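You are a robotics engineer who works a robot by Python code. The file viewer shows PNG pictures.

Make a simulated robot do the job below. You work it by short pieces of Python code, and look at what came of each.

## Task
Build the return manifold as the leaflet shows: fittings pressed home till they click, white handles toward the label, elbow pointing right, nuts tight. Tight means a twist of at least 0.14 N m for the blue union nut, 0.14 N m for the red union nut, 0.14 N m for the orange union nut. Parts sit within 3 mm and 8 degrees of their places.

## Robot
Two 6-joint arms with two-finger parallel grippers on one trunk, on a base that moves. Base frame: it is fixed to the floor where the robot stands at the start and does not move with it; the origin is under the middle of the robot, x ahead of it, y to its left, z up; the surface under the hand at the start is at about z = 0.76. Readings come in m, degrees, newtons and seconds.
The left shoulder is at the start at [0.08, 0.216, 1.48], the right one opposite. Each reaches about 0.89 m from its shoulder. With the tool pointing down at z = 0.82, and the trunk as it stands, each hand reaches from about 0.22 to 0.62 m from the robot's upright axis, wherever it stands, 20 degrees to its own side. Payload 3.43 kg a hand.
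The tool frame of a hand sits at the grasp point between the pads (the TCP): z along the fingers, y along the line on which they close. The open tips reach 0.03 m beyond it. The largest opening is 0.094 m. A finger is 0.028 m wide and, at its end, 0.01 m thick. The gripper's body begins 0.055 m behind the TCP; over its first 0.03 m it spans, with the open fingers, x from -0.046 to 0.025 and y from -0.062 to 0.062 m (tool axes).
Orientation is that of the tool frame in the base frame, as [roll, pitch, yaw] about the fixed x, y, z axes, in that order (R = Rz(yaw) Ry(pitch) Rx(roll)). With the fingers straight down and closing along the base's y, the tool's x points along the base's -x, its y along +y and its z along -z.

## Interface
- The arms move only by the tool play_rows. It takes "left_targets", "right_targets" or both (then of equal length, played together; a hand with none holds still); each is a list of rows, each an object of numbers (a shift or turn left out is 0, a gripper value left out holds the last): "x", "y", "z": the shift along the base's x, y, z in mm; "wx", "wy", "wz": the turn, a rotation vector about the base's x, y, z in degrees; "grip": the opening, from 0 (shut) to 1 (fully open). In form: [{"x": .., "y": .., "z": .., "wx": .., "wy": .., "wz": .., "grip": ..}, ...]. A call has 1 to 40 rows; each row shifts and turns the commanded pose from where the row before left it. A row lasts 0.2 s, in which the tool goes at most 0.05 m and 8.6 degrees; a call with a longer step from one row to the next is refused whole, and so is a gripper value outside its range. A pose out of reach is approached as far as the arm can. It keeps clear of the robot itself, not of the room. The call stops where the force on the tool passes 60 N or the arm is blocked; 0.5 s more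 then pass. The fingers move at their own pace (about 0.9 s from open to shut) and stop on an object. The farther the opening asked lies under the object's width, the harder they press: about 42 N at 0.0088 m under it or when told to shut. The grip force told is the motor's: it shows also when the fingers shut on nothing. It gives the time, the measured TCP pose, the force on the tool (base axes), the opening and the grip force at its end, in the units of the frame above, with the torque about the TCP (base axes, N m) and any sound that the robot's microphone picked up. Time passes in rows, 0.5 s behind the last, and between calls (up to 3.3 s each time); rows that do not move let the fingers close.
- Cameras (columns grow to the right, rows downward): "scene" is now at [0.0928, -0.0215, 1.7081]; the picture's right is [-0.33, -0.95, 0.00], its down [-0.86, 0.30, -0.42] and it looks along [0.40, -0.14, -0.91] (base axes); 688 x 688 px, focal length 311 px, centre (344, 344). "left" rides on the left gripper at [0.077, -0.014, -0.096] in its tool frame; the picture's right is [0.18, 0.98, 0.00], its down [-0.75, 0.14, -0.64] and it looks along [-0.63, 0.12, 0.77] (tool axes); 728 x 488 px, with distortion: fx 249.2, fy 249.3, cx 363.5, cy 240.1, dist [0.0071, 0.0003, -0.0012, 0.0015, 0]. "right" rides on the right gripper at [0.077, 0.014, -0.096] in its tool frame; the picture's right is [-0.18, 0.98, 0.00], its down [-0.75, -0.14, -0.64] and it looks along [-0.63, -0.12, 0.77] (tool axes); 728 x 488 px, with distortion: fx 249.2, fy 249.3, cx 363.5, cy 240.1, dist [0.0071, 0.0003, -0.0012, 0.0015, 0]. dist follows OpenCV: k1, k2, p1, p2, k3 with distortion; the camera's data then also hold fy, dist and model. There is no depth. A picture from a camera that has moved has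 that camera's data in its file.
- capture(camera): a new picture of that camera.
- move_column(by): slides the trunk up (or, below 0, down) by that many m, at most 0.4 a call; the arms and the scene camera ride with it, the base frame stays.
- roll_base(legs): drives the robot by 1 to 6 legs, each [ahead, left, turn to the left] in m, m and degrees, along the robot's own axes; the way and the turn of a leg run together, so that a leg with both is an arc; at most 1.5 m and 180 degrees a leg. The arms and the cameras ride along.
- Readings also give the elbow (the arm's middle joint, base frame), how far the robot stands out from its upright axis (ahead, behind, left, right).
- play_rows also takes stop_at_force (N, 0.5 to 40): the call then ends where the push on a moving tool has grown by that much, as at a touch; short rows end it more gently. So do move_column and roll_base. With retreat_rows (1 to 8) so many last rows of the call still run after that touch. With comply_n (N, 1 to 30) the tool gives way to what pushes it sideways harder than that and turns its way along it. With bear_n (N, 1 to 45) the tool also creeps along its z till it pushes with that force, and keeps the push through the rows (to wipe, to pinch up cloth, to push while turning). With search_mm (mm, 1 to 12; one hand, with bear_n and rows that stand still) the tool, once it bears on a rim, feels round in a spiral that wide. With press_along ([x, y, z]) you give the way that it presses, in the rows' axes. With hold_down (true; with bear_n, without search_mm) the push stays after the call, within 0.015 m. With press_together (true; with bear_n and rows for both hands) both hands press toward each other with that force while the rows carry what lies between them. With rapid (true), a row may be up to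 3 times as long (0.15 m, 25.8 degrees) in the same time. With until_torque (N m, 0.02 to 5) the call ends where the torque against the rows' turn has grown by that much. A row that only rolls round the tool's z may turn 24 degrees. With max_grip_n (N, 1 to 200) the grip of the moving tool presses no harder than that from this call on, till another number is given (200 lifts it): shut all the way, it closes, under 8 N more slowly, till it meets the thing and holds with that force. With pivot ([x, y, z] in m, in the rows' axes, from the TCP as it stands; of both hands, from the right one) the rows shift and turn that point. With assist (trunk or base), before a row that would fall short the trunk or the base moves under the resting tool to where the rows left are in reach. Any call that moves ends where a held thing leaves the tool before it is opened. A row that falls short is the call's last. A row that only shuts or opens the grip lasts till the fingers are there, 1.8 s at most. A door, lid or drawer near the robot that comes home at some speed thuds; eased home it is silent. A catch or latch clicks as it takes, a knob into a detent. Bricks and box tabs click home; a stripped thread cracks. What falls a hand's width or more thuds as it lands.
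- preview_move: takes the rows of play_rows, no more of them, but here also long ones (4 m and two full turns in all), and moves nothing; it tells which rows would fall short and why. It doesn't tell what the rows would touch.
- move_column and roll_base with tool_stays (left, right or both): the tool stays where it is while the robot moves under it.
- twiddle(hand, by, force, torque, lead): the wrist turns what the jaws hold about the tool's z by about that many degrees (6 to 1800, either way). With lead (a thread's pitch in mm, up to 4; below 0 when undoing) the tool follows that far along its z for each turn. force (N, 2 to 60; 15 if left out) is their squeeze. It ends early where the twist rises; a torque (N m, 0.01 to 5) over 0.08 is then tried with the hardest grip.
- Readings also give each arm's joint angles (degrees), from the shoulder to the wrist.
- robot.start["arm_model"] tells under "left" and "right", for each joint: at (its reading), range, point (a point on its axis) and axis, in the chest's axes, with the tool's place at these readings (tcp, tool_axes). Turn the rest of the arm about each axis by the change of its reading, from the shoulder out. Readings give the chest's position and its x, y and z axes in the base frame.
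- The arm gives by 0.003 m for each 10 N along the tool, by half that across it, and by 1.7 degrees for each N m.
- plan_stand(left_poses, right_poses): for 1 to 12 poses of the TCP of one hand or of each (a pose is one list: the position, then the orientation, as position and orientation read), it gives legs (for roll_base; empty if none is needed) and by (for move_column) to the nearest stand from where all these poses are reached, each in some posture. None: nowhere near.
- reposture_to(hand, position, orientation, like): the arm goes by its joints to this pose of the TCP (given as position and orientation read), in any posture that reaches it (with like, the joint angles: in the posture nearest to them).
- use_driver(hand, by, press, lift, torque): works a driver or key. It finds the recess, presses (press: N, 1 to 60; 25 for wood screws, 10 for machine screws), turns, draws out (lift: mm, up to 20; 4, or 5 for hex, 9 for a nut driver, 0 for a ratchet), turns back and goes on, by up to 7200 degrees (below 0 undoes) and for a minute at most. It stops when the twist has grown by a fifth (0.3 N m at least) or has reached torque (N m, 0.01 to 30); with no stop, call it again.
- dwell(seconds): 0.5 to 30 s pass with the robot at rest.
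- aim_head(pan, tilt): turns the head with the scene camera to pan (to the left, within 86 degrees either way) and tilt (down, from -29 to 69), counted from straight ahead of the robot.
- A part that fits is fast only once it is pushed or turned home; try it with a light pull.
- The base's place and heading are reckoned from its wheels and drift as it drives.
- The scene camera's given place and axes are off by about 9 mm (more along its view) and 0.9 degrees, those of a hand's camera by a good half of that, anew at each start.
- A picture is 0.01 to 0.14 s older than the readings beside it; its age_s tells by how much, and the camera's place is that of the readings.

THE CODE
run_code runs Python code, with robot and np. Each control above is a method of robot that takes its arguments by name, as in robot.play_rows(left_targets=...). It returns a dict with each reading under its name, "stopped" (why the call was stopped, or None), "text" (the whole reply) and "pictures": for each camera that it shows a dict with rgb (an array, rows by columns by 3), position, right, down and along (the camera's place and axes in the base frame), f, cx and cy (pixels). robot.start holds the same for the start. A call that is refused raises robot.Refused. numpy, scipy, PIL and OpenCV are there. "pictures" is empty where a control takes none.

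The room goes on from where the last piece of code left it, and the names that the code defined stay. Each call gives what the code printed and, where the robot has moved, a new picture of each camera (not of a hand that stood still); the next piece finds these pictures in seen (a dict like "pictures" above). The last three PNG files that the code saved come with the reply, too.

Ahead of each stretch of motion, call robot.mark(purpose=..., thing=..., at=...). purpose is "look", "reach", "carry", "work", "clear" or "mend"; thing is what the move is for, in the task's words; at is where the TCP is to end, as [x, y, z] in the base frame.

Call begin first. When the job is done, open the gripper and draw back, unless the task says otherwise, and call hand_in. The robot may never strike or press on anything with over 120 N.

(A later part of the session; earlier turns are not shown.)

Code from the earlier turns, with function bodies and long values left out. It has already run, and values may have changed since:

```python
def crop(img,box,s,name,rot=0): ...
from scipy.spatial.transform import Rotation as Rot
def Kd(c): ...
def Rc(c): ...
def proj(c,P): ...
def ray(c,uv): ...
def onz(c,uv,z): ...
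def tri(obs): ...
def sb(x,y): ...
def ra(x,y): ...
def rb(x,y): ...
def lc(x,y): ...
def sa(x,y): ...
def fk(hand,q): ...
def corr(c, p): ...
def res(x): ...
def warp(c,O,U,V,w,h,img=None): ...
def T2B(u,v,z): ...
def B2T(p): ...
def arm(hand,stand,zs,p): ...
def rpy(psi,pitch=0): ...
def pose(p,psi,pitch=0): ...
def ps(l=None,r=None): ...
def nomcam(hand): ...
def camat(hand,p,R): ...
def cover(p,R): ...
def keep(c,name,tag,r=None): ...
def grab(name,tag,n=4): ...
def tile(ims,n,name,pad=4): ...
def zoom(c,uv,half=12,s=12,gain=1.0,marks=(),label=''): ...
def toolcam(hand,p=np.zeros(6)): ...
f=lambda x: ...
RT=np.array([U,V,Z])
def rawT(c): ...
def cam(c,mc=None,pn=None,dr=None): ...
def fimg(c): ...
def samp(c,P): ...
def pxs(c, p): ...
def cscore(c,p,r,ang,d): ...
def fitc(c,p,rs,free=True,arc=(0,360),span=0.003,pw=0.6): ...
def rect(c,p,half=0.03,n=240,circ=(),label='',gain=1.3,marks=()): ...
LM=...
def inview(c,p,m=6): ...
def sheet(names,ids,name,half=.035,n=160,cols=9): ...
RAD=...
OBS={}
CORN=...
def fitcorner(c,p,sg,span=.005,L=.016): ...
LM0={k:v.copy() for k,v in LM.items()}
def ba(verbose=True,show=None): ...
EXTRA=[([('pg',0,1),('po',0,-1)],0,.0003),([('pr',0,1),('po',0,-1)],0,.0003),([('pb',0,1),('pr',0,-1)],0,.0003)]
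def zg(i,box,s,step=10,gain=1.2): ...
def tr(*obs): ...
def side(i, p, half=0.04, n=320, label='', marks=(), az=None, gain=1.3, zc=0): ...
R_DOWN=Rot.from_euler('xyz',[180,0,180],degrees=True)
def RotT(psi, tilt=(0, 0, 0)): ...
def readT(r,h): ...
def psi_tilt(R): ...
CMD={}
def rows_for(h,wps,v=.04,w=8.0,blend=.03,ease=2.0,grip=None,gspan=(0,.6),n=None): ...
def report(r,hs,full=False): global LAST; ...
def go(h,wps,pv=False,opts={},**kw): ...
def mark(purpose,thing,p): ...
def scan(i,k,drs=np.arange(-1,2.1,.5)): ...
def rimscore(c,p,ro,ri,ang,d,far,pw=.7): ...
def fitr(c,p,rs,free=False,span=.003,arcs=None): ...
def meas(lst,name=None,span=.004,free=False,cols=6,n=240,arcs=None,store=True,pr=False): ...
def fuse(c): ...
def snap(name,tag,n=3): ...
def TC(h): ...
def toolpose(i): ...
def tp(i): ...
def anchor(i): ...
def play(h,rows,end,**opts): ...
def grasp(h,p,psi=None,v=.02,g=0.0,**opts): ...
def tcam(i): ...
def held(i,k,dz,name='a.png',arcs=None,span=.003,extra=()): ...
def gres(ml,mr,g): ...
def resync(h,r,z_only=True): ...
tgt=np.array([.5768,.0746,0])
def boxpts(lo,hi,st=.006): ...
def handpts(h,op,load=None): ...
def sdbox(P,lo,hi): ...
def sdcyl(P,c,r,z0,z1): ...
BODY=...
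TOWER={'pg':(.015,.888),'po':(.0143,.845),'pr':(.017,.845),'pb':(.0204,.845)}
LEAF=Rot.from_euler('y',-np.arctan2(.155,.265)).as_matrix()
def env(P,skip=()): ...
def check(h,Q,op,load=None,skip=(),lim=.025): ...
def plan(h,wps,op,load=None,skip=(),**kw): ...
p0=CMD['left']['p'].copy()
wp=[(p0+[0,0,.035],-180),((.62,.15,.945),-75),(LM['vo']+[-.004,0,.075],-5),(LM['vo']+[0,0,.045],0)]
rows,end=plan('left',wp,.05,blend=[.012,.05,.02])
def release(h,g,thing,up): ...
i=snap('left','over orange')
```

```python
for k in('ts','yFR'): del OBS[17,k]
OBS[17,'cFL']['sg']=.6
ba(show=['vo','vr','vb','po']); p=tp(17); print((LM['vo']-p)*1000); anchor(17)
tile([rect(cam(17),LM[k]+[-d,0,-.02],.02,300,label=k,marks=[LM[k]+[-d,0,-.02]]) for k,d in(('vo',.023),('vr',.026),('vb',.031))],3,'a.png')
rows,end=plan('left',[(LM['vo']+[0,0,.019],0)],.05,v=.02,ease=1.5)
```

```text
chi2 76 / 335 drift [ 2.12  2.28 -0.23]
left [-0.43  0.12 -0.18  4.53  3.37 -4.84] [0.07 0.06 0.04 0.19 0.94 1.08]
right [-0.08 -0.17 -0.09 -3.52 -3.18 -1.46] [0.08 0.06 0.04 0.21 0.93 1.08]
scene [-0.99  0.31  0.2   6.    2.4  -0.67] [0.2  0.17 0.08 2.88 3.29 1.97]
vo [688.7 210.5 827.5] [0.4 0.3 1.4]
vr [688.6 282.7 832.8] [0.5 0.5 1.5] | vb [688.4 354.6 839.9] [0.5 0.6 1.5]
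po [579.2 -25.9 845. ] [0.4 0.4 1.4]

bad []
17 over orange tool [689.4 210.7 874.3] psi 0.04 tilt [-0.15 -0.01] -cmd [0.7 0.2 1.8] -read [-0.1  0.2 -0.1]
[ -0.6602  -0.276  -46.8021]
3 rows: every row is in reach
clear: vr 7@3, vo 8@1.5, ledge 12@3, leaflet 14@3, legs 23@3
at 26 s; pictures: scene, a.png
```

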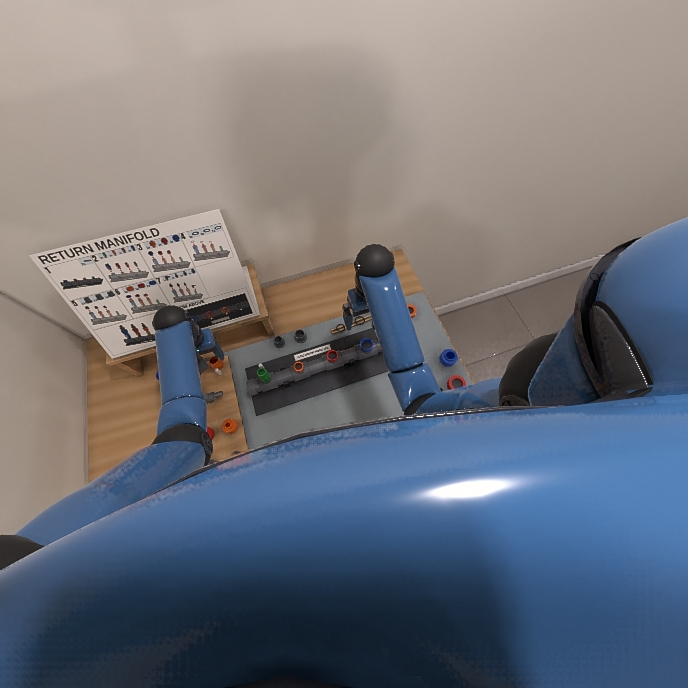

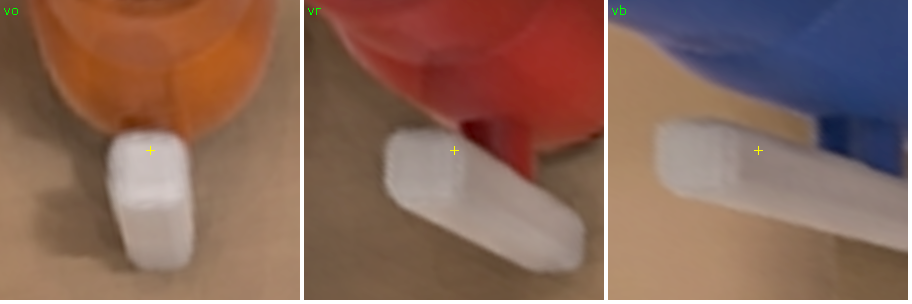

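```python
grasp('left',LM['vo']+[0,0,.019])
i=snap('left','orange gripped')
meas([(i,k) for k in('vr','vb','cFL')],None,span=.003,pr=True); OBS[i,'cFL']['sg']=.6
ba(False); p=tp(i); off=LM['vo']-p; print('off',off*1000); q=held(i,'vo',off[2])
HO=np.r_[(off[:2]+q[:2])/2,off[2]]; anchor(i)
p0=CMD['left']['p'].copy()
del BODY['vo']
def over(k,HO,psi,z): 
    o=Rot.from_euler('z',psi,degrees=True).apply(HO); return np.array([LM[k][0]-o[0],LM[k][1]-o[1],z])
bot=.763-p[2]; zh=.845+.007-bot; print(bot,zh)
wp=[(p0+[0,0,.04],0),((.665,.16,.955),-35),((.645,.06,.965),-100),(over('po',HO,-180,zh+.02),-175),(over('po',HO,-180,zh),-180)]
rows,end=plan('left',wp,.028,load=(.03,-.035,bot),blend=[.018,.05,.05,.012])
```

```text
left t=27.3 pos [687.2 211.2 844.4] err [-1.5  0.7 -2.1] psi -0.1 tilt [-0.1  0.2] F [-0.7 -0.3  0. ] M [-0.033  0.015  0.03 ] open 27.9 gf 42.4 q [2.0, 18.7, 0.0, 60.3, 0.1, -79.1, -2.0]
  chest z 1.4796 stopped: None ["left joints allow a turn about the tool's z of: [170.0, -170.0]"]
18 vr [688.  283.3 832.8] d [-0.6  0.7]
18 vb [687.8 355.2 839.9] d [-0.6  0.6]
18 cFL [657.6 139.  769.1] d [-1.2 -0.2]
18 orange gripped tool [688.  210.7 845.5] psi -0.05 tilt [-0.09  0.12] -cmd [-0.7  0.2 -1. ] -read [ 0.7 -0.2 -0.3]
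off [  0.6217  -0.2188 -17.9484]
held vo [ -1.81  -0.62 -17.95]
-0.08251870114833948 0.9345187011483395
26 rows: every row is in reach
clear: tray -14@0, table 0@0, ledge 12@0, pg 15@16.5, leaflet 15@0, po 17@26, vr 18@0, legs 22@0
at 27 s; pictures: scene, left, a.png
```

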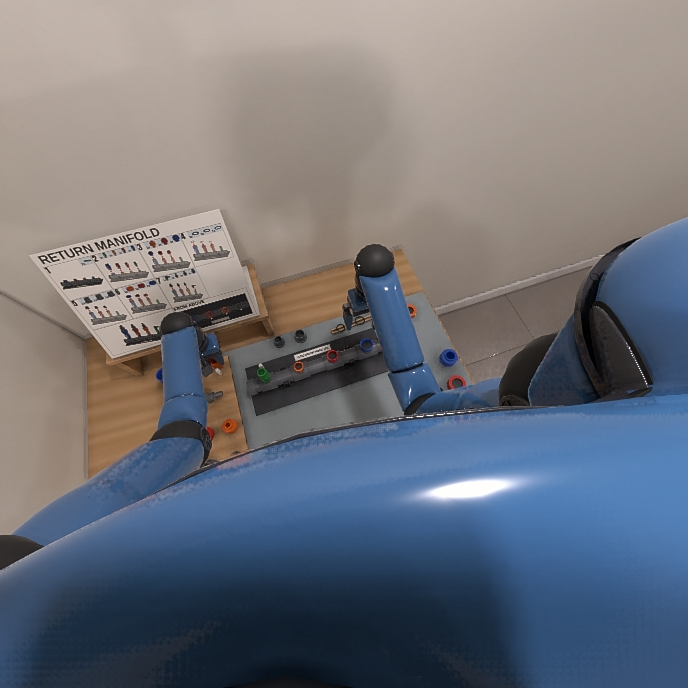

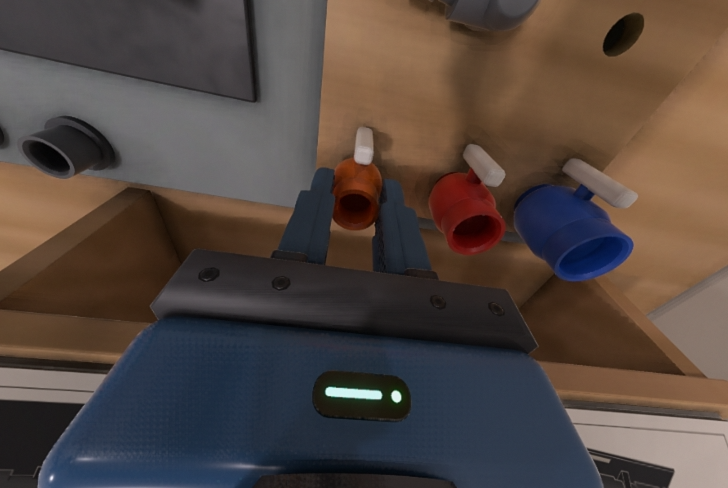

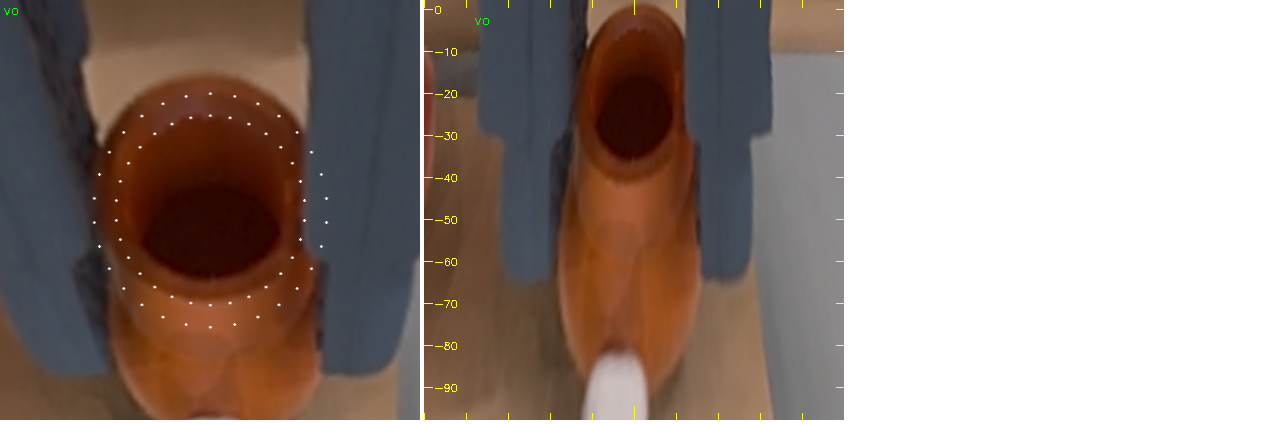

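```python
def held(i,k,off,name='a.png',span=.0015):
    c=tcam(i); ro,ri=RAD[k]; ang=np.radians(np.arange(-42,43,2.)); kk=pxs(c,off); best=max(((cscore(c,np.array(off)+[dx,0,0],ro,ang,.6/kk).mean(),dx) for dx in np.arange(-span,span,.00005)))
    q=np.array(off)+[best[1],0,0]; print('held',k,'map',(np.array(off)*1000).round(2),'far edge',(q*1000).round(2))
    if name: tile([rect(c,q,ro*1.8,420,[(q,r) for r in RAD[k]],k),side(c,off,.05,420,k,zc=-.03,az=0)],3,name)
    return q
q=held(i,'vo',off,None); HO=np.r_[(off[0]+q[0])/2,-.00015,off[2]]
wp=[(p0+[0,0,.04],0),((.665,.16,.955),-35),((.645,.06,.965),-100),(over('po',HO,-180,zh+.02),-175),(over('po',HO,-180,zh),-180)]
rows,end=plan('left',wp,.028,load=(.03,-.035,bot),blend=[.018,.05,.05,.012])
mark('carry','orange valve',over('po',HO,-180,zh-.025))
play('left',rows,end)
i=snap('left','over orange port'); tp(i)
meas([(i,k) for k in('pr','pb','uo','ur','lFL','lFR','lNL','lNR','cFL','cFR','cNR','tl','nb','nr') if inview(cam(i),LM[k])],'a.png',span=.003,n=160,cols=9,pr=True)
```

```text
held vo map [  0.62  -0.22 -17.95] far edge [  0.42  -0.22 -17.95]
26 rows: every row is in reach
clear: tray -14@0, table 0@0, ledge 12@0, leaflet 15@0, pg 15@16.5, po 17@26, vr 18@0, legs 22@0
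left t=32.9 pos [579.7 -27.  934.3] err [ 0.1 -0.9 -0.2] psi 179.9 tilt [0.1 0.3] F [ 0.7 -0.8 -1.6] M [-0.02  -0.003  0.03 ] open 28.1 gf 41.8 q [-32.5, 9.0, 0.0, 89.7, 0.1, -98.9, -147.5]
  chest z 1.4796 stopped: None ["left joints allow a turn about the tool's z of: [20.0, -320.0]"]
19 over orange port tool [579.1 -26.4 934.6] psi 179.91 tilt [0.05 0.31] -cmd [-0.5 -0.4  0. ] -read [0. 0. 0.]
19 pr [ 579.3 -131.1  845.2] d [0.1 0. ]
19 pb [ 579.4 -241.4  845. ] d [0.2 0.2]
19 uo [488.5 211.4 813.1] d [-0.2  0.6]
19 ur [488.6 283.6 813.2] d [-0.3  0.8]
19 lFL [649.4 -20.5 769.9] d [-0.   0.2]
19 lFR [ 649.5 -141.4  769.4] d [0.1 0.3]
19 lNL [629.  -20.5 769.6] d [0.2 0.2]
19 lNR [ 629.1 -141.4  769.4] d [0.2 0.3]
19 cFR [ 659.6 -300.7  769.1] d [0.9 0.6]
19 cNR [ 499.8 -300.9  768.7] d [0.7 0.7]
19 tl [ 588.8 -349.2  791.9] d [ 1.8 -0.6]
19 nb [ 449.3 -376.1  785. ] d [0.3 0.2]
19 nr [ 387.6 -469.3  785. ] d [0.2 0.3]
at 33 s; pictures: scene, left, a.png
```

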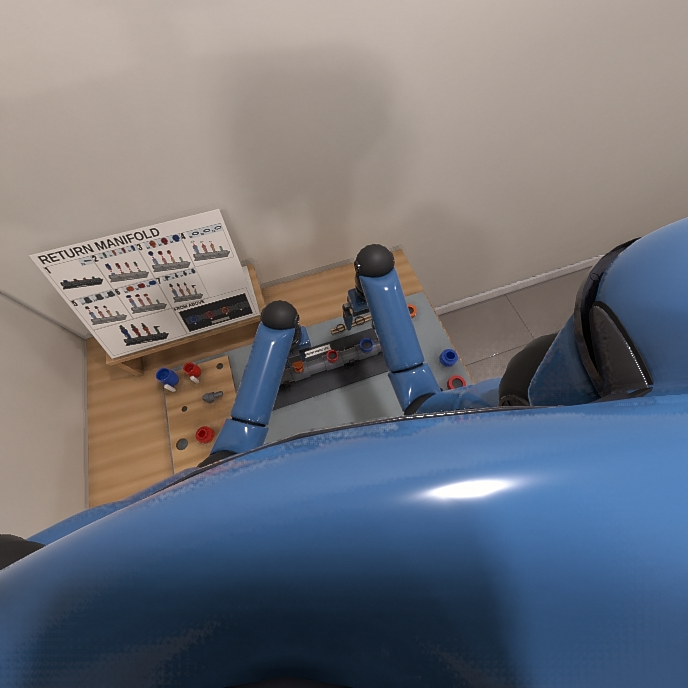

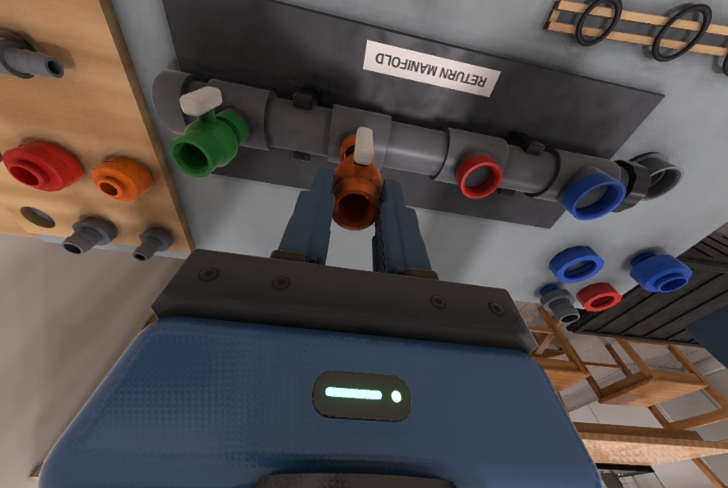

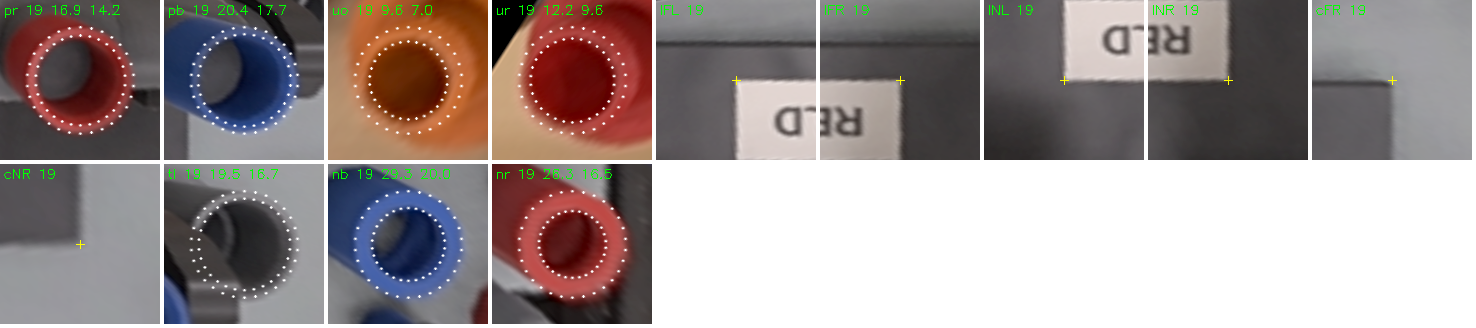

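```python
del OBS[i,'tl']; OBS[i,'cFR']['sg']=.6
def aim(i,k,HO,bot,tk=None):
    p,R=toolpose(i); Rh=R@R_DOWN.as_matrix().T; tip=p+Rh@np.array([HO[0],HO[1],bot]); d=(LM[k] if tk is None else tk)-tip
    print('tip to target',(d*1000).round(2)); return p,d
def press(h,xy,zhome,zin,F=30,extra=.0095):
    psi=CMD[h]['psi']
    r=go(h,[(np.r_[xy,zin],psi),(np.r_[xy,zhome-extra],psi)],v=.005,blend=.002,ease=1,opts=dict(stop_at_force=F+4)); return r
def pull(h,r,N=5):
    F=(RT@r[h+'_force'])[2]; dz=(F+N)*.00033+.0004
    rows,end,Q=rows_for(h,[(CMD[h]['p']+[0,0,dz],None)],v=.008,ease=1); r2=play(h,rows+[{},{}],end); return r2
ba(False); tp(i); anchor(i); q=held(i,'vo',off,None)
p,d=aim(i,'po',HO,bot); xy=p[:2]+d[:2]; zhome=p[2]+d[2]-.018
mark('work','orange valve',np.r_[xy,zhome])
r=press('left',xy,zhome,p[2]+d[2]+.002)
if r.get('heard'): r2=pull('left',r)
```

```text
19 over orange port tool [579.1 -26.5 934.5] psi 179.89 tilt [0.02 0.31] -cmd [-0.5 -0.5 -0.1] -read [-0.1 -0.1 -0.1]
held vo map [  0.62  -0.22 -17.95] far edge [  0.37  -0.22 -17.95]
tip to target [ 1.01  0.44 -6.93]
left t=35.0 pos [580.4 -26.5 910.6] err [ 0.3 -0.5 10.6] psi -180.0 tilt [0.3 0. ] F [-1.9  5.5 28. ] M [ 0.26   0.213 -0.01 ] open 28.0 gf 42.0 q [-32.4, 9.5, 0.0, 84.8, -0.1, -94.7, -147.5]
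  chest z 1.4785 stopped: None ["left joints allow a turn about the tool's z of: [20.0, -320.0]", 'heard: snap']
left t=36.0 pos [580.5 -26.5 910.7] err [ 0.4 -0.4 -0.6] psi 180.0 tilt [0.3 0.1] F [0.3 2.6 0.8] M [ 0.129 -0.05   0.02 ] open 28.1 gf 41.7 q [-32.5, 9.2, 0.0, 85.5, -0.1, -95.0, -147.4]
  chest z 1.4803 stopped: None ["left joints allow a turn about the tool's z of: [20.0, -320.0]"]
at 36 s; pictures: scene, left
```

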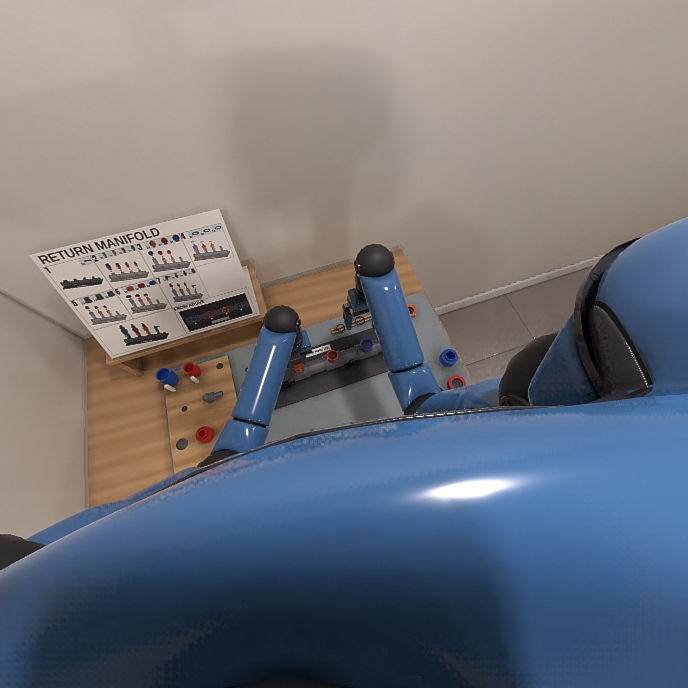

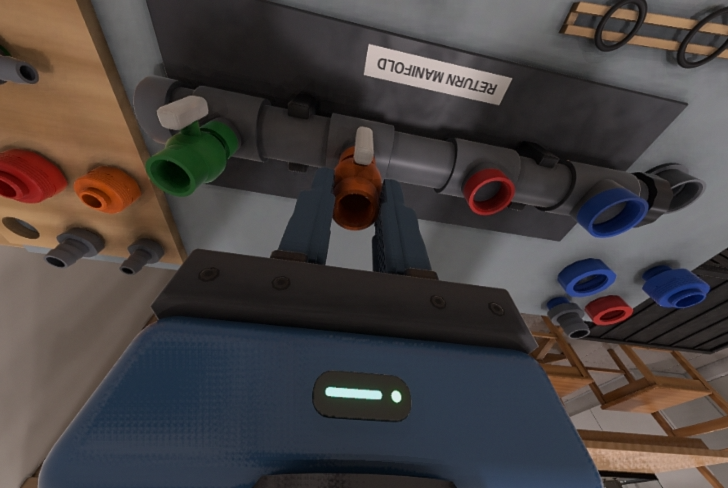

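```python
def pull(h,r,N=4,dv=(0,0)):
    F=(RT@r[h+'_force'])[2]; dz=(F+N)*.00041+.0003
    rows,end,Q=rows_for(h,[(CMD[h]['p']+[dv[0],dv[1],dz],None)],v=.008,ease=1); r2=play(h,rows+[{},{}],end); return r2
r2=pull('left',r2,4,(0,.0006))
TOWER['po']=(.018,.8925)
p0=CMD['left']['p'].copy()
wp=[(p0+[0,0,.04],-180),((.60,.10,.955),-95),(LM['vr']+[-.012,-.01,.085],-8),(LM['vr']+[0,0,.045],0)]
rows,end=plan('left',wp,.052,blend=[.012,.05,.03])
```

```text
left t=36.9 pos [580.4 -26.3 910.7] err [ 0.3 -0.9 -2.9] psi -180.0 tilt [0.  0.1] F [ 2.8 -1.  -5.2] M [ 0.034 -0.086  0.01 ] open 28.1 gf 41.6 q [-32.4, 9.0, 0.0, 85.8, 0.0, -94.9, -147.5]
  chest z 1.4785 stopped: None ["left joints allow a turn about the tool's z of: [20.0, -320.0]"]
26 rows: every row is in reach
clear: po 8@0, vb 12@26, vr 14@26
at 37 s; pictures: scene
```

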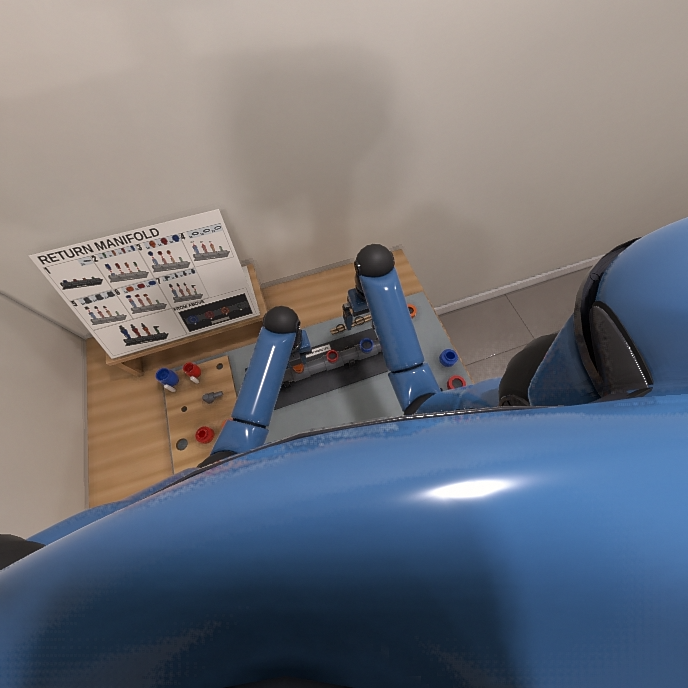

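```python
def play2(L,Rr,**opts):
    (rl,el),(rr,er)=L,Rr; n=max(len(rl),len(rr)); rl=rl+[{}]*(n-len(rl)); rr=rr+[{}]*(n-len(rr))
    r=robot.play_rows(left_targets=rl,right_targets=rr,**opts); CMD['left']=el; CMD['right']=er; report(r,['left','right']); return r
CMD['right']['p']=tp(4)
Rr=plan('right',[((.52,-.42,.99),0),(LM['ub']+[.008,.008,.11],0)],.075,grip=.78,v=.025,blend=.06)
release('left',.5,'orange valve',p0+[0,0,.03]); end['g']=.5
mark('reach','red valve',LM['vr']+[0,0,.019])
play2((rows,end),Rr)
i=snap('left','over red'); tp(i); j=snap('right','over blue union far'); tp(j)
meas([(i,k) for k in('vr','vb','yFR','cFL') if inview(cam(i),LM[k])]+[(j,k) for k in('ub','nb','tl','no','pb','pr','cNR','cFR','os','om','ol','nr') if inview(cam(j),LM[k])],'a.png',span=.004,n=180,cols=8,pr=True)
```

```text
4 s1 tool [ 595.6 -237.  1007.5] psi -0.06 tilt [-0.02 -0.07] -cmd  -read [0.1 0.1 0.1]
14 rows: every row is in reach
clear: 
left t=38.3 pos [581.9 -25.8 911. ] err [ 1.8 -0.3 -2.6] psi -180.0 tilt [0.  0.2] F [0.3 0.1 0.5] M [-0.021  0.007  0.02 ] open 47.1 gf 0.0 q [-32.4, 9.0, 0.0, 85.8, 0.0, -95.0, -147.5]
  chest z 1.4799 stopped: None ["left joints allow a turn about the tool's z of: [20.0, -320.0]"]
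left t=44.0 pos [689.6 284.  877.5] err [ 1.1  1.2 -0.5] psi 0.1 tilt [-0.2 -0.2] F [-0.2  0.3 -0.1] M [-0.017 -0.023 -0.02 ] open 47.1 gf 0.1 q [11.1, 18.6, 0.0, 66.3, 0.2, -84.7, -11.1]
right t=44.0 pos [ 478.1 -471.   922.4] err [-0.3  0.2 -1. ] psi 0.1 tilt [-0.1 -0. ] F [-0.1 -0.4 -0.8] M [ 0.013 -0.018  0.01 ] open 73.1 gf 0.1 q [43.6, -2.5, 0.0, 101.3, 0.0, -98.7, -43.7]
  chest z 1.4799 stopped: None ["left joints allow a turn about the tool's z of: [160.0, -180.0]", "right joints allow a turn about the tool's z of: [210.0, -120.0]"]
20 over red tool [689. 284. 878.] psi 0.04 tilt [-0.18 -0.26] -cmd [0.5 1.2 0. ] -read [0. 0. 0.]
21 over blue union far tool [ 478.  -471.7  922.9] psi 0.00 tilt [-0.06 -0.04] -cmd [-0.4 -0.5 -0.5] -read [ 0. -0. -0.]
20 vr [688.6 283.  833. ] d [0.2 0.2]
20 vb [689.  355.3 840. ] d [0.6 0.7]
20 yFR [718.9 181.  776.8] d [0.4 0.3]
20 cFL [659.2 141.6 769.1] d [0.5 2.5]
21 ub [ 470.3 -479.8  813.4] d [-0.1 -0.6]
21 nb [ 448.6 -377.5  785. ] d [-0.5 -1.3]
21 tl [ 586.2 -351.2  791.8] d [-0.8 -2.5]
21 no [ 672.4 -438.5  784.7] d [-0.2 -0.5]
21 pb [ 578.9 -242.   845. ] d [-0.3 -0.5]
21 cNR [ 497.8 -304.   768.6] d [-1.5 -2.4]
21 cFR [ 657.9 -303.9  768.9] d [-1.3 -2.5]
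21 os [ 691.1 -196.9  773.2] d [-0.9 -0.7]
21 om [ 695.3 -261.1  773.2] d [-1.2  5. ]
21 ol [ 693.5 -341.3  773.2] d [-7.4 -5.2]
21 nr [ 387.6 -470.5  785.2] d [ 0.1 -1.1]
at 44 s; pictures: scene, right, left, a.png
```

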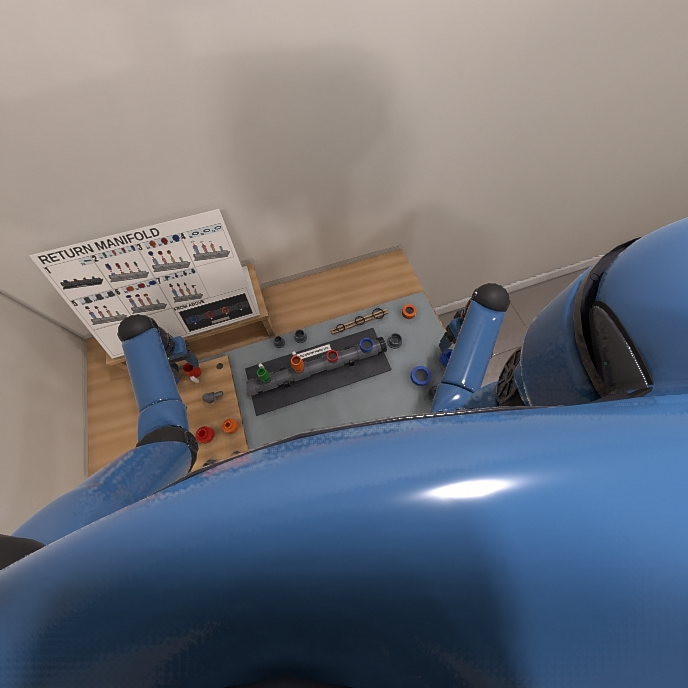

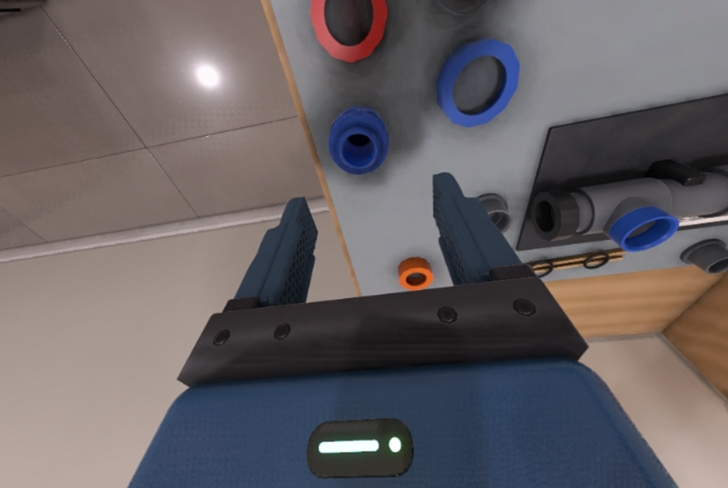

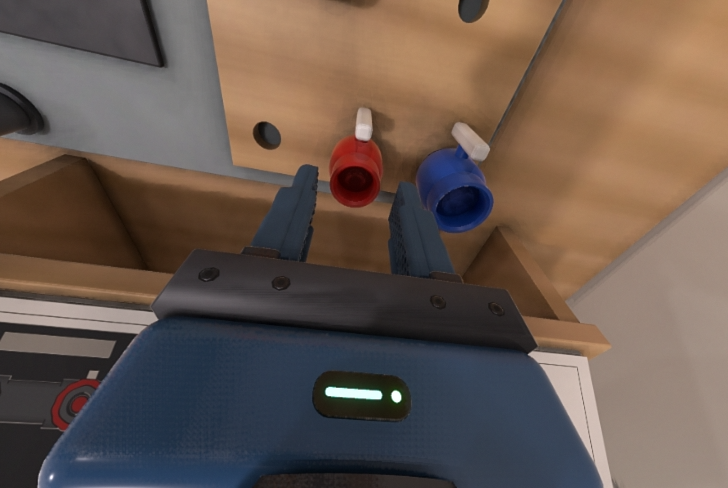

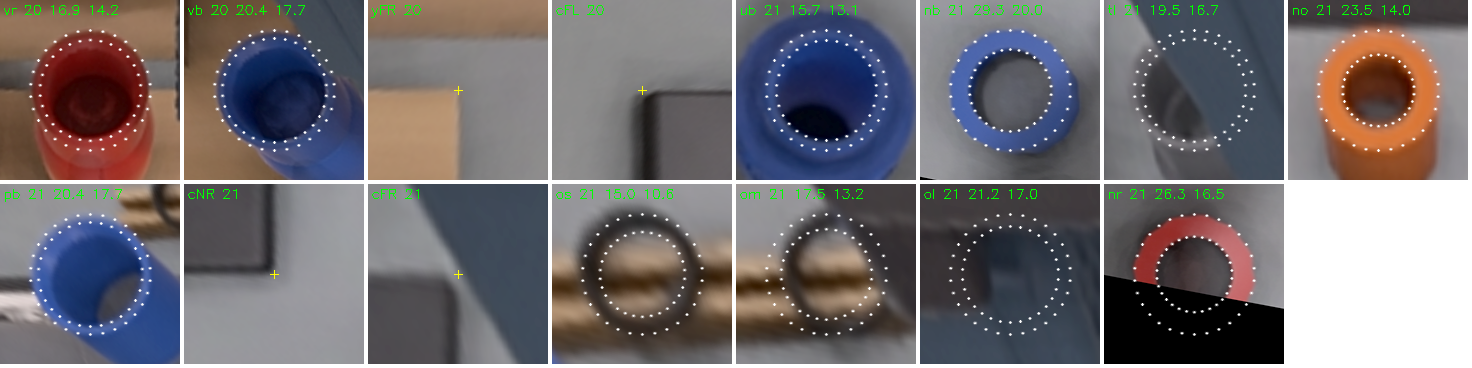

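```python
for k in[(20,'cFL'),(21,'tl'),(21,'cNR'),(21,'cFR'),(21,'om'),(21,'ol'),(17,'cFL'),(18,'cFL')]: del OBS[k]
OBS[21,'os']['sg']=.5
ba(show=['vr','vb','pr','ub']); p=tp(20); anchor(20); tp(21); anchor(21)
rows,end=plan('left',[(LM['vr']+[0,0,.019],0)],.047,v=.02,ease=1.5)
grasp('left',LM['vr']+[0,0,.019])
i=snap('left','red gripped')
meas([(i,k) for k in('vb','yFR')],None,span=.003,pr=True)
ba(False); p=tp(i); off=LM['vr']-p; q=held(i,'vr',off)
HO=np.r_[(off[0]+q[0])/2,.0005,off[2]]; anchor(i)
p0=CMD['left']['p'].copy(); del BODY['vr']
bot=.763-p[2]; zh=.845+.007-bot; print(bot,zh)
wp=[(p0+[0,0,.04],0),((.672,.22,.955),-25),((.655,.0,.97),-110),(over('pr',HO,-180,zh+.02),-175),(over('pr',HO,-180,zh),-180)]
rows,end=plan('left',wp,.033,load=(.034,-.035,bot),blend=[.018,.05,.06,.012])
```

```text
chi2 83 / 379 drift [ 1.99  2.08 -0.21]
left [-0.42  0.14 -0.18  4.48  3.47 -4.85] [0.06 0.05 0.04 0.18 0.91 1.06]
right [-0.08 -0.18 -0.08 -3.47 -3.11 -1.47] [0.07 0.05 0.04 0.19 0.9  1.06]
scene [-0.98  0.3   0.19  6.15  2.49 -1.12] [0.19 0.16 0.08 2.81 3.27 1.72]
vr [688.4 282.8 832.9] [0.4 0.4 1.4] | vb [688.4 354.9 839.9] [0.4 0.5 1.4]
pr [ 579.3 -131.2  845.2] [0.3 0.4 1.4] | ub [ 470.4 -479.6  813.3] [0.5 0.6 1.4] | 
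bad []
20 over red tool [688.8 283.8 877.7] psi 0.05 tilt [-0.2  -0.25] -cmd [ 0.3  1.1 -0.3] -read [-0.2 -0.2 -0.3]
21 over blue union far tool [ 478.  -471.5  923. ] psi -0.04 tilt [-0.05 -0.04] -cmd [-0.3 -0.3 -0.3] -read [0.  0.2 0.2]
3 rows: every row is in reach
clear: vr 3@1.5, vb 5@3, ledge 15@3, leaflet 17@3
left t=46.0 pos [689.5 281.6 851.5] err [ 1.1 -1.2 -0.4] psi -0.1 tilt [-0.2 -0.4] F [ 0.9 -1.1  0.6] M [-0.082  0.007  0.   ] open 32.4 gf 41.6 q [10.9, 19.7, 0.0, 59.9, 0.2, -79.3, -11.0]
  chest z 1.4799 stopped: None ["left joints allow a turn about the tool's z of: [160.0, -180.0]"]
22 vb [689.1 354.7 839.9] d [ 0.7 -0.2]
22 yFR [719.3 180.2 776.6] d [ 0.6 -0.6]
22 red gripped tool [688.5 281.7 852. ] psi -0.05 tilt [-0.16 -0.39] -cmd [ 0.1 -1.1  0.2] -read [-0.4  0.3 -0.2]
held vr map [ -0.04   1.03 -19.1 ] far edge [ -0.79   1.03 -19.1 ]
-0.08903442061165834 0.9410344206116583
26 rows: every row is in reach
clear: tray -14@0, table 0@0, po 1@19.5, vb 13@0, ledge 15@0, leaflet 17@0, pr 18@26
at 46 s; pictures: scene, left, a.png
```

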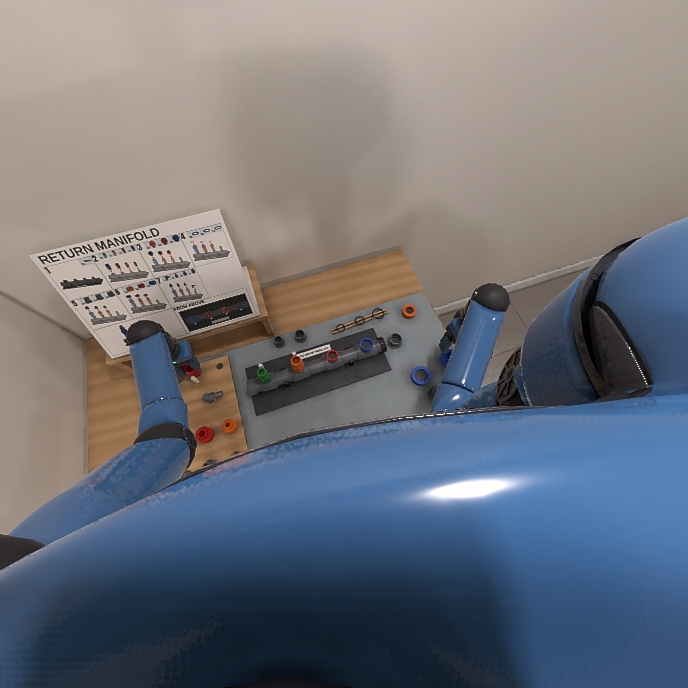

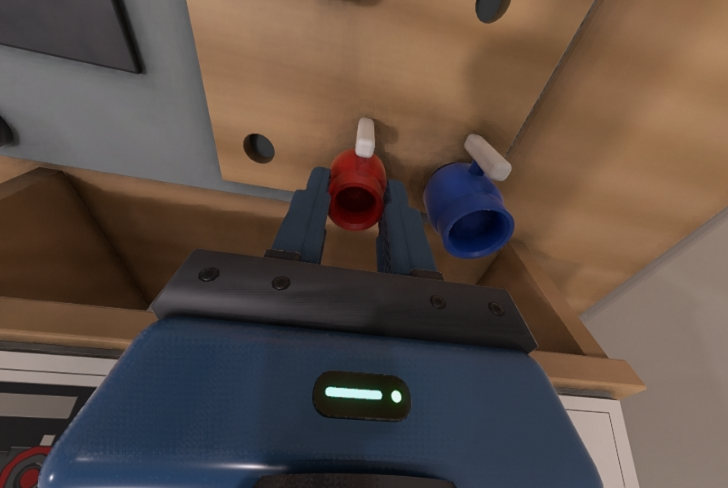

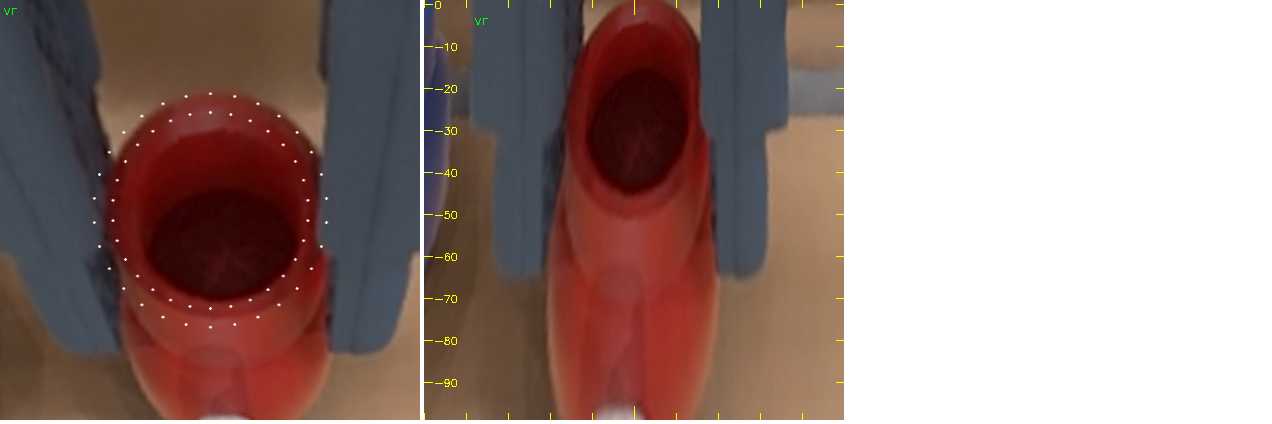

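```python
def tipoff(i,k,zb,q=None,y=None):
    p,R=toolpose(i); Rh=R@R_DOWN.as_matrix().T; top=Rh.T@(LM[k]-p); tip=Rh.T@(np.r_[LM[k][:2],zb]-p)
    if q is not None: tip[0]+=(q[0]-top[0])/2
    if y is not None: tip[1]=y
    print('top',(top*1000).round(2),'tip',(tip*1000).round(2)); return tip
HO=tipoff(i,'vr',.763,q,.0005)
wp=[(p0+[0,0,.04],0),((.672,.22,.955),-22),((.66,-.03,.975),-115),(over('pr',HO,-180,zh+.03)+[.01,0,0],-172),(over('pr',HO,-180,zh),-180)]
rows,end=plan('left',wp,.033,load=(.034,-.035,bot),blend=[.018,.05,.05,.015])
```

```text
top [ -0.17   1.09 -19.1 ] tip [ -0.95   0.5  -89.03]
26 rows: every row is in reach
clear: tray -14@0, table 0@0, vb 13@0, ledge 15@0, po 16@19, leaflet 17@0, pr 17@26
at 46 s; pictures: scene
```

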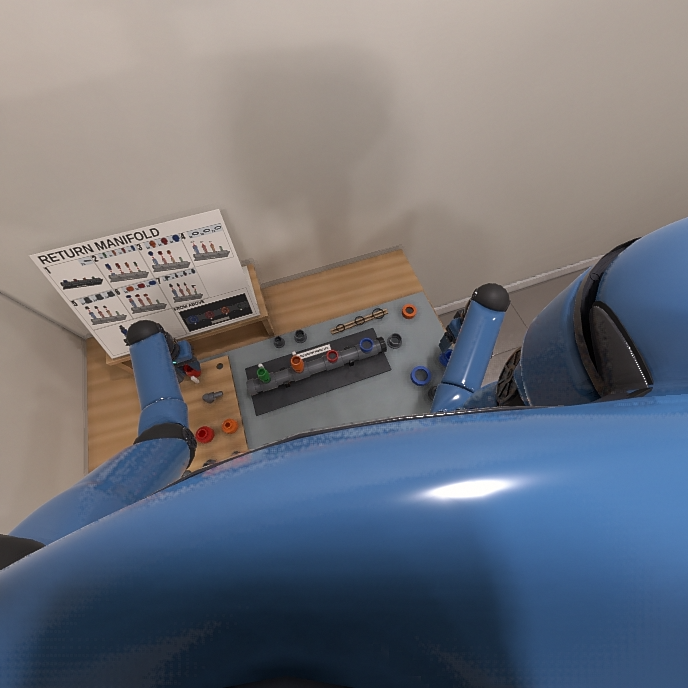

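```python
mark('carry','red valve',over('pr',HO,-180,zh-.025))
play('left',rows,end)
i=snap('left','over red port'); tp(i)
for k,src,z in(('wg','pg',.8876),('wo','po',.8925)): LM[k]=np.r_[LM[src][:2],z]; LM0[k]=LM[k].copy(); RAD[k]=RAD[src].copy()
import re
_meas_src=None
def meas(lst,name=None,span=.004,free=False,cols=6,n=240,arcs=None,store=True,pr=False):
    ims=[]; out=[]
    for i,k in lst:
        c=cam(i); p=LM[k]
        if not inview(c,p): continue
        if k in CORN:
            q=fitcorner(c,p,CORN[k][1],span); ims.append(rect(c,q,.02,n,label=f'{k} {i}',marks=[q]))
        else:
            if k[0] in 'pvutbw' : q,rs,s_=fitr(c,p,RAD[k],free,span,arcs)
            else:
                q,rs,s_=fitc(c,p,RAD[k],False,span=span)
                if free: q,rs,s_=fitc(c,q,rs,True,span=0)
            ims.append(rect(c,q,max(RAD[k])*1.5,n,[(q,r) for r in rs],f'{k} {i} '+' '.join('%.1f'%(r*1000) for r in rs)))
        out.append('%s/%d %s'%(k,i,((q-p)*1000).round(1)[:2]))
        if store: OBS[i,k]=dict(uv=proj(c,q)[0])
    if pr: print('; '.join(out))
    if name and ims: tile(ims,cols,name)
meas([(i,k) for k in('pb','wg','wo','lFL','lFR','lNL','lNR','nb','nr','ub','bb','no')]+[(19,'wg')],'a.png',span=.003,n=180,cols=8,pr=True)
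```

```text
left t=51.6 pos [ 579.7 -130.7  942.1] err [1.3 0.  1.1] psi -180.0 tilt [0.  0.3] F [ 0.7 -0.3 -0.8] M [ 0.003 -0.02   0.02 ] open 32.5 gf 42.5 q [-43.2, 19.7, 0.0, 76.2, 0.1, -96.2, -136.8]
  chest z 1.4799 stopped: None ["left joints allow a turn about the tool's z of: [30.0, -300.0]"]
23 over red port tool [ 579.2 -131.2  942.2] psi -179.94 tilt [0.02 0.3 ] -cmd [ 0.8 -0.5  1.1] -read [ 0. -0.  0.]
pb/23 [ 0.7 -0.4]; wo/23 [-0.5  0.5]; lFL/23 [ 0.4 -0.5]; lFR/23 [0.5 0. ]; lNL/23 [ 0.5 -0.4]; lNR/23 [0.6 0. ]; nb/23 [ 0.8 -0.6]; nr/23 [ 0.6 -1.1]; ub/23 [ 0.7 -1.2]; bb/23 [ 4.9 -5.4]; no/23 [ 0.7 -1. ]; wg/19 [-1.4  1.6]
at 52 s; pictures: scene, left, a.png
```

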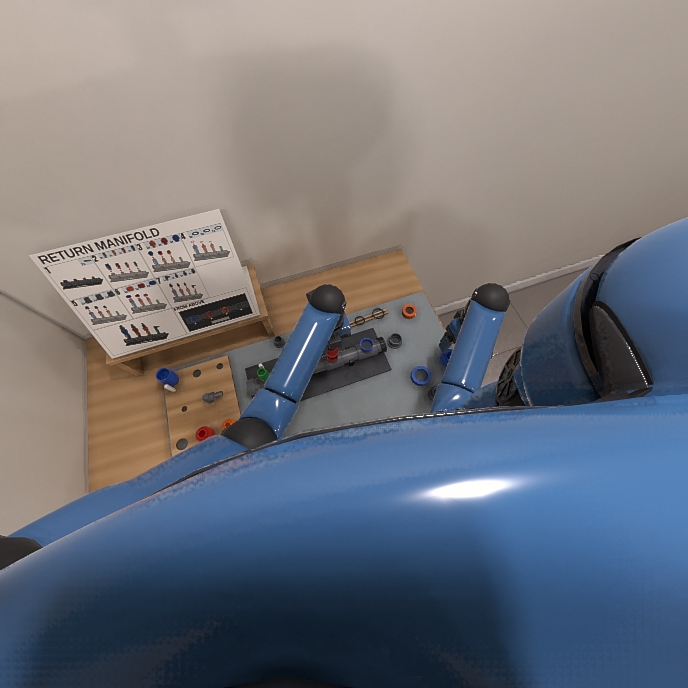

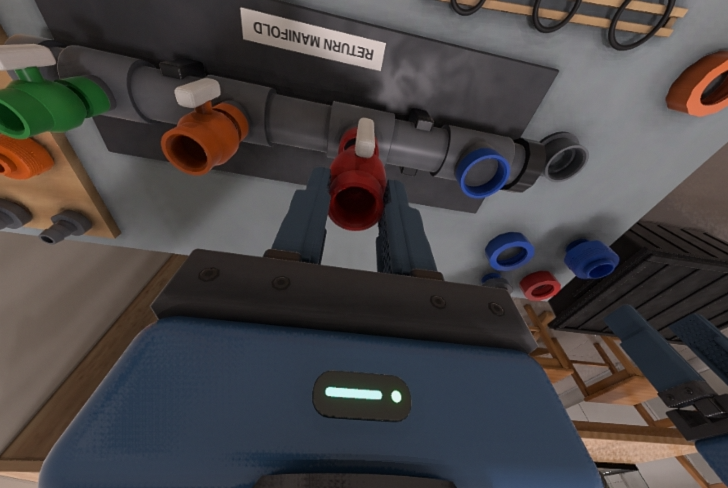

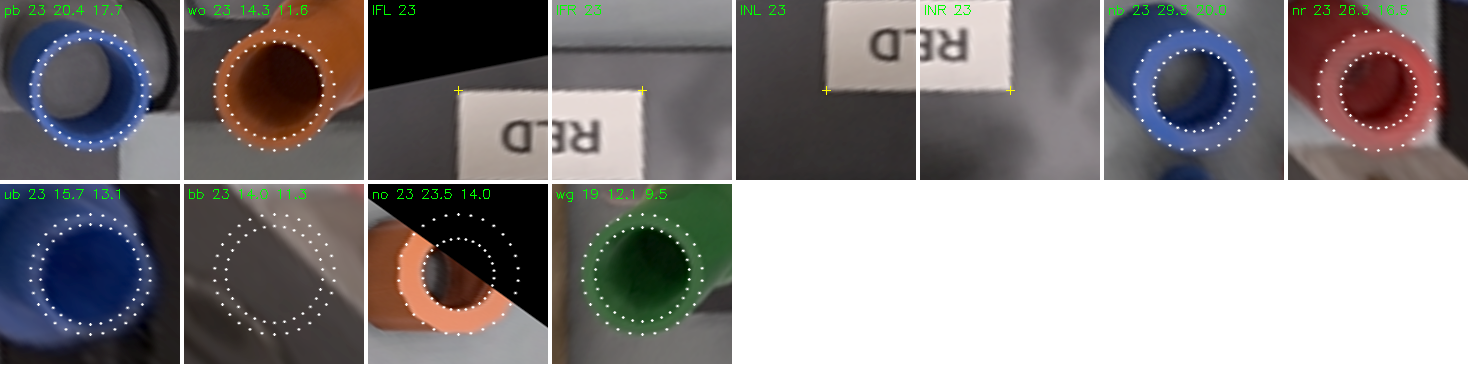

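```python
del OBS[i,'bb'],OBS[i,'no']
def coax(a,b,s=.0003): EXTRA.extend([([(a,j,1),(b,j,-1)],0,s) for j in(0,1)])
coax('wg','pg'); coax('wo','po')
ba(show=['wg','wo','pr','pb']); tp(i); anchor(i); q=held(i,'vr',off,None)
p,d=aim(i,'pr',HO,HO[2]); xy=p[:2]+d[:2]; zhome=p[2]+d[2]-.0175
mark('work','red valve',np.r_[xy,zhome])
r=press('left',xy,zhome,p[2]+d[2]+.002,extra=.0105)
if r.get('heard'): r2=pull('left',r)
```

```text
chi2 88 / 407 drift [ 2.04  2.   -0.21]
left [-0.42  0.12 -0.18  4.51  3.43 -4.75] [0.06 0.05 0.03 0.17 0.89 1.04]
right [-0.08 -0.18 -0.08 -3.48 -3.14 -1.37] [0.07 0.05 0.04 0.19 0.88 1.04]
scene [-0.98  0.31  0.19  6.05  2.48 -1.02] [0.19 0.16 0.08 2.8  3.27 1.7 ]
wg [579.2  74.1 890.1] [0.3 0.4 1.5]
wo [579.2 -26.1 893.9] [0.3 0.4 1.4] | pr [ 579.4 -131.3  845.1] [0.3 0.3 1.4] | pb [ 579.5 -241.7  844.9] [0.3 0.4 1.3]

bad []
23 over red port tool [ 578.8 -131.   942.2] psi -180.00 tilt [0.05 0.31] -cmd [ 0.4 -0.3  1.1] -read [-0.4  0.2  0. ]
held vr map [ -0.04   1.03 -19.1 ] far edge [ -0.94   1.03 -19.1 ]
tip to target [ 0.12  0.17 -8.04]
left t=53.6 pos [ 580.8 -131.4  918.2] err [ 1.9 -0.5 12.1] psi -179.9 tilt [0.4 0.3] F [-1.3  2.9 27.5] M [ 0.405  0.256 -0.02 ] open 32.3 gf 41.9 q [-43.1, 20.7, 0.0, 70.1, -0.1, -91.4, -136.7]
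  chest z 1.4795 stopped: None ["left joints allow a turn about the tool's z of: [30.0, -300.0]", 'heard: snap']
left t=54.7 pos [ 580.8 -131.3  918.2] err [ 1.9 -0.4 -1.1] psi -179.9 tilt [0.4 0.3] F [ 1.9 -0.4 -3. ] M [ 0.18  -0.052  0.01 ] open 32.3 gf 42.1 q [-43.2, 20.1, 0.0, 71.4, -0.1, -91.9, -136.6]
  chest z 1.4787 stopped: None ["left joints allow a turn about the tool's z of: [30.0, -300.0]"]
at 55 s; pictures: scene, left
```

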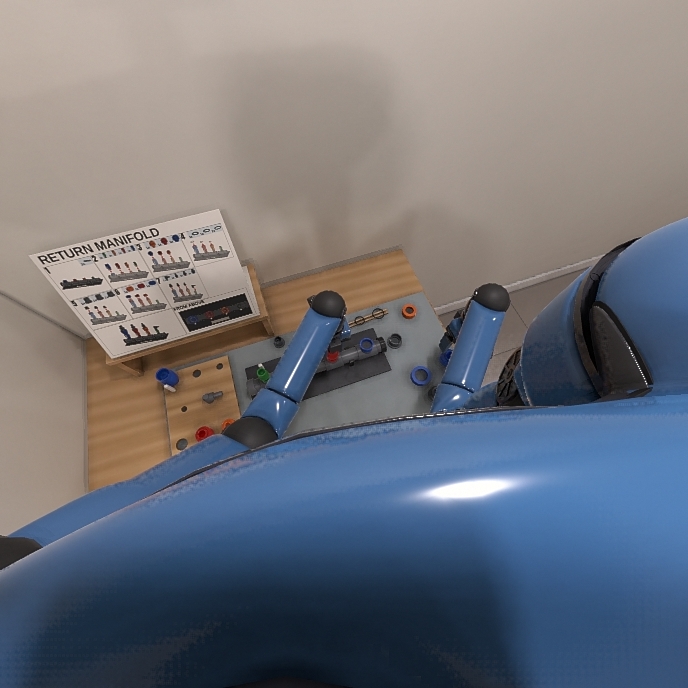

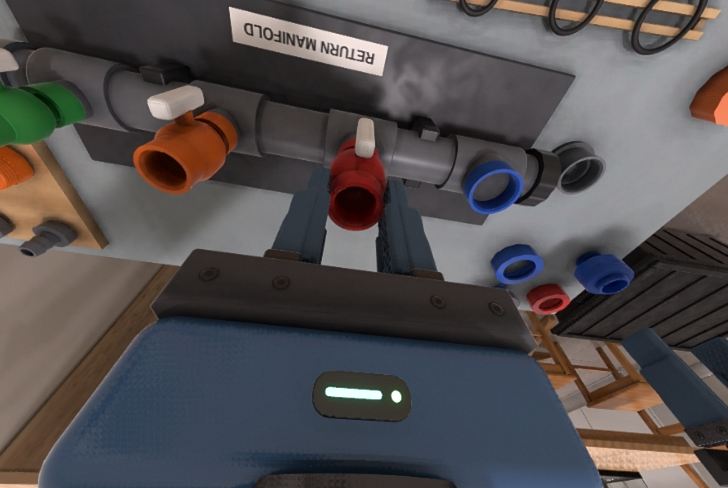

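```python
TOWER['pr']=(.021,.8995); TOWER['po']=(.018,.894); TOWER['pg']=(.015,.890)
p0=CMD['left']['p'].copy()
wp=[(p0+[0,0,.04],-180),((.61,.10,.96),-95),(LM['vb']+[-.012,-.015,.085],-8),(LM['vb']+[0,0,.045],0)]
rows,end=plan('left',wp,.058,blend=[.012,.05,.03])
release('left',.62,'red valve',p0+[0,0,.03]); end['g']=.62
mark('reach','blue valve',LM['vb']+[0,0,.019])
play('left',rows,end)
i=snap('left','over blue'); tp(i)
meas([(i,k) for k in('vb','yFR','yFL')],'a.png',span=.004,n=240,pr=True)
```

```text
26 rows: every row is in reach
clear: pr 8@0, vb 13@26
left t=55.8 pos [ 580.  -131.2  918.8] err [ 1.  -0.3 -0.5] psi -179.9 tilt [0.1 0.1] F [-0.2  0.2 -0.2] M [0.02  0.003 0.   ] open 58.4 gf 0.0 q [-43.2, 19.9, 0.0, 71.9, -0.1, -91.9, -136.6]
  chest z 1.4789 stopped: None ["left joints allow a turn about the tool's z of: [30.0, -300.0]"]
left t=61.4 pos [687.4 356.6 886.5] err [-1.2  1.8  1.6] psi -0.1 tilt [-0.1 -0.3] F [0.1 0.4 0.4] M [0.004 0.041 0.01 ] open 58.4 gf 0.0 q [19.7, 22.0, 0.0, 62.8, 0.2, -84.7, -19.7]
  chest z 1.4789 stopped: None ["left joints allow a turn about the tool's z of: [150.0, -190.0]"]
24 over blue tool [687.8 356.6 887.3] psi -0.11 tilt [-0.06 -0.26] -cmd [-0.7  1.8  2.4] -read [0. 0. 0.]
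vb/24 [-0.  -0.3]; yFR/24 [-0.1 -0.5]; yFL/24 [-1.9  4. ]
at 61 s; pictures: scene, left, a.png
```

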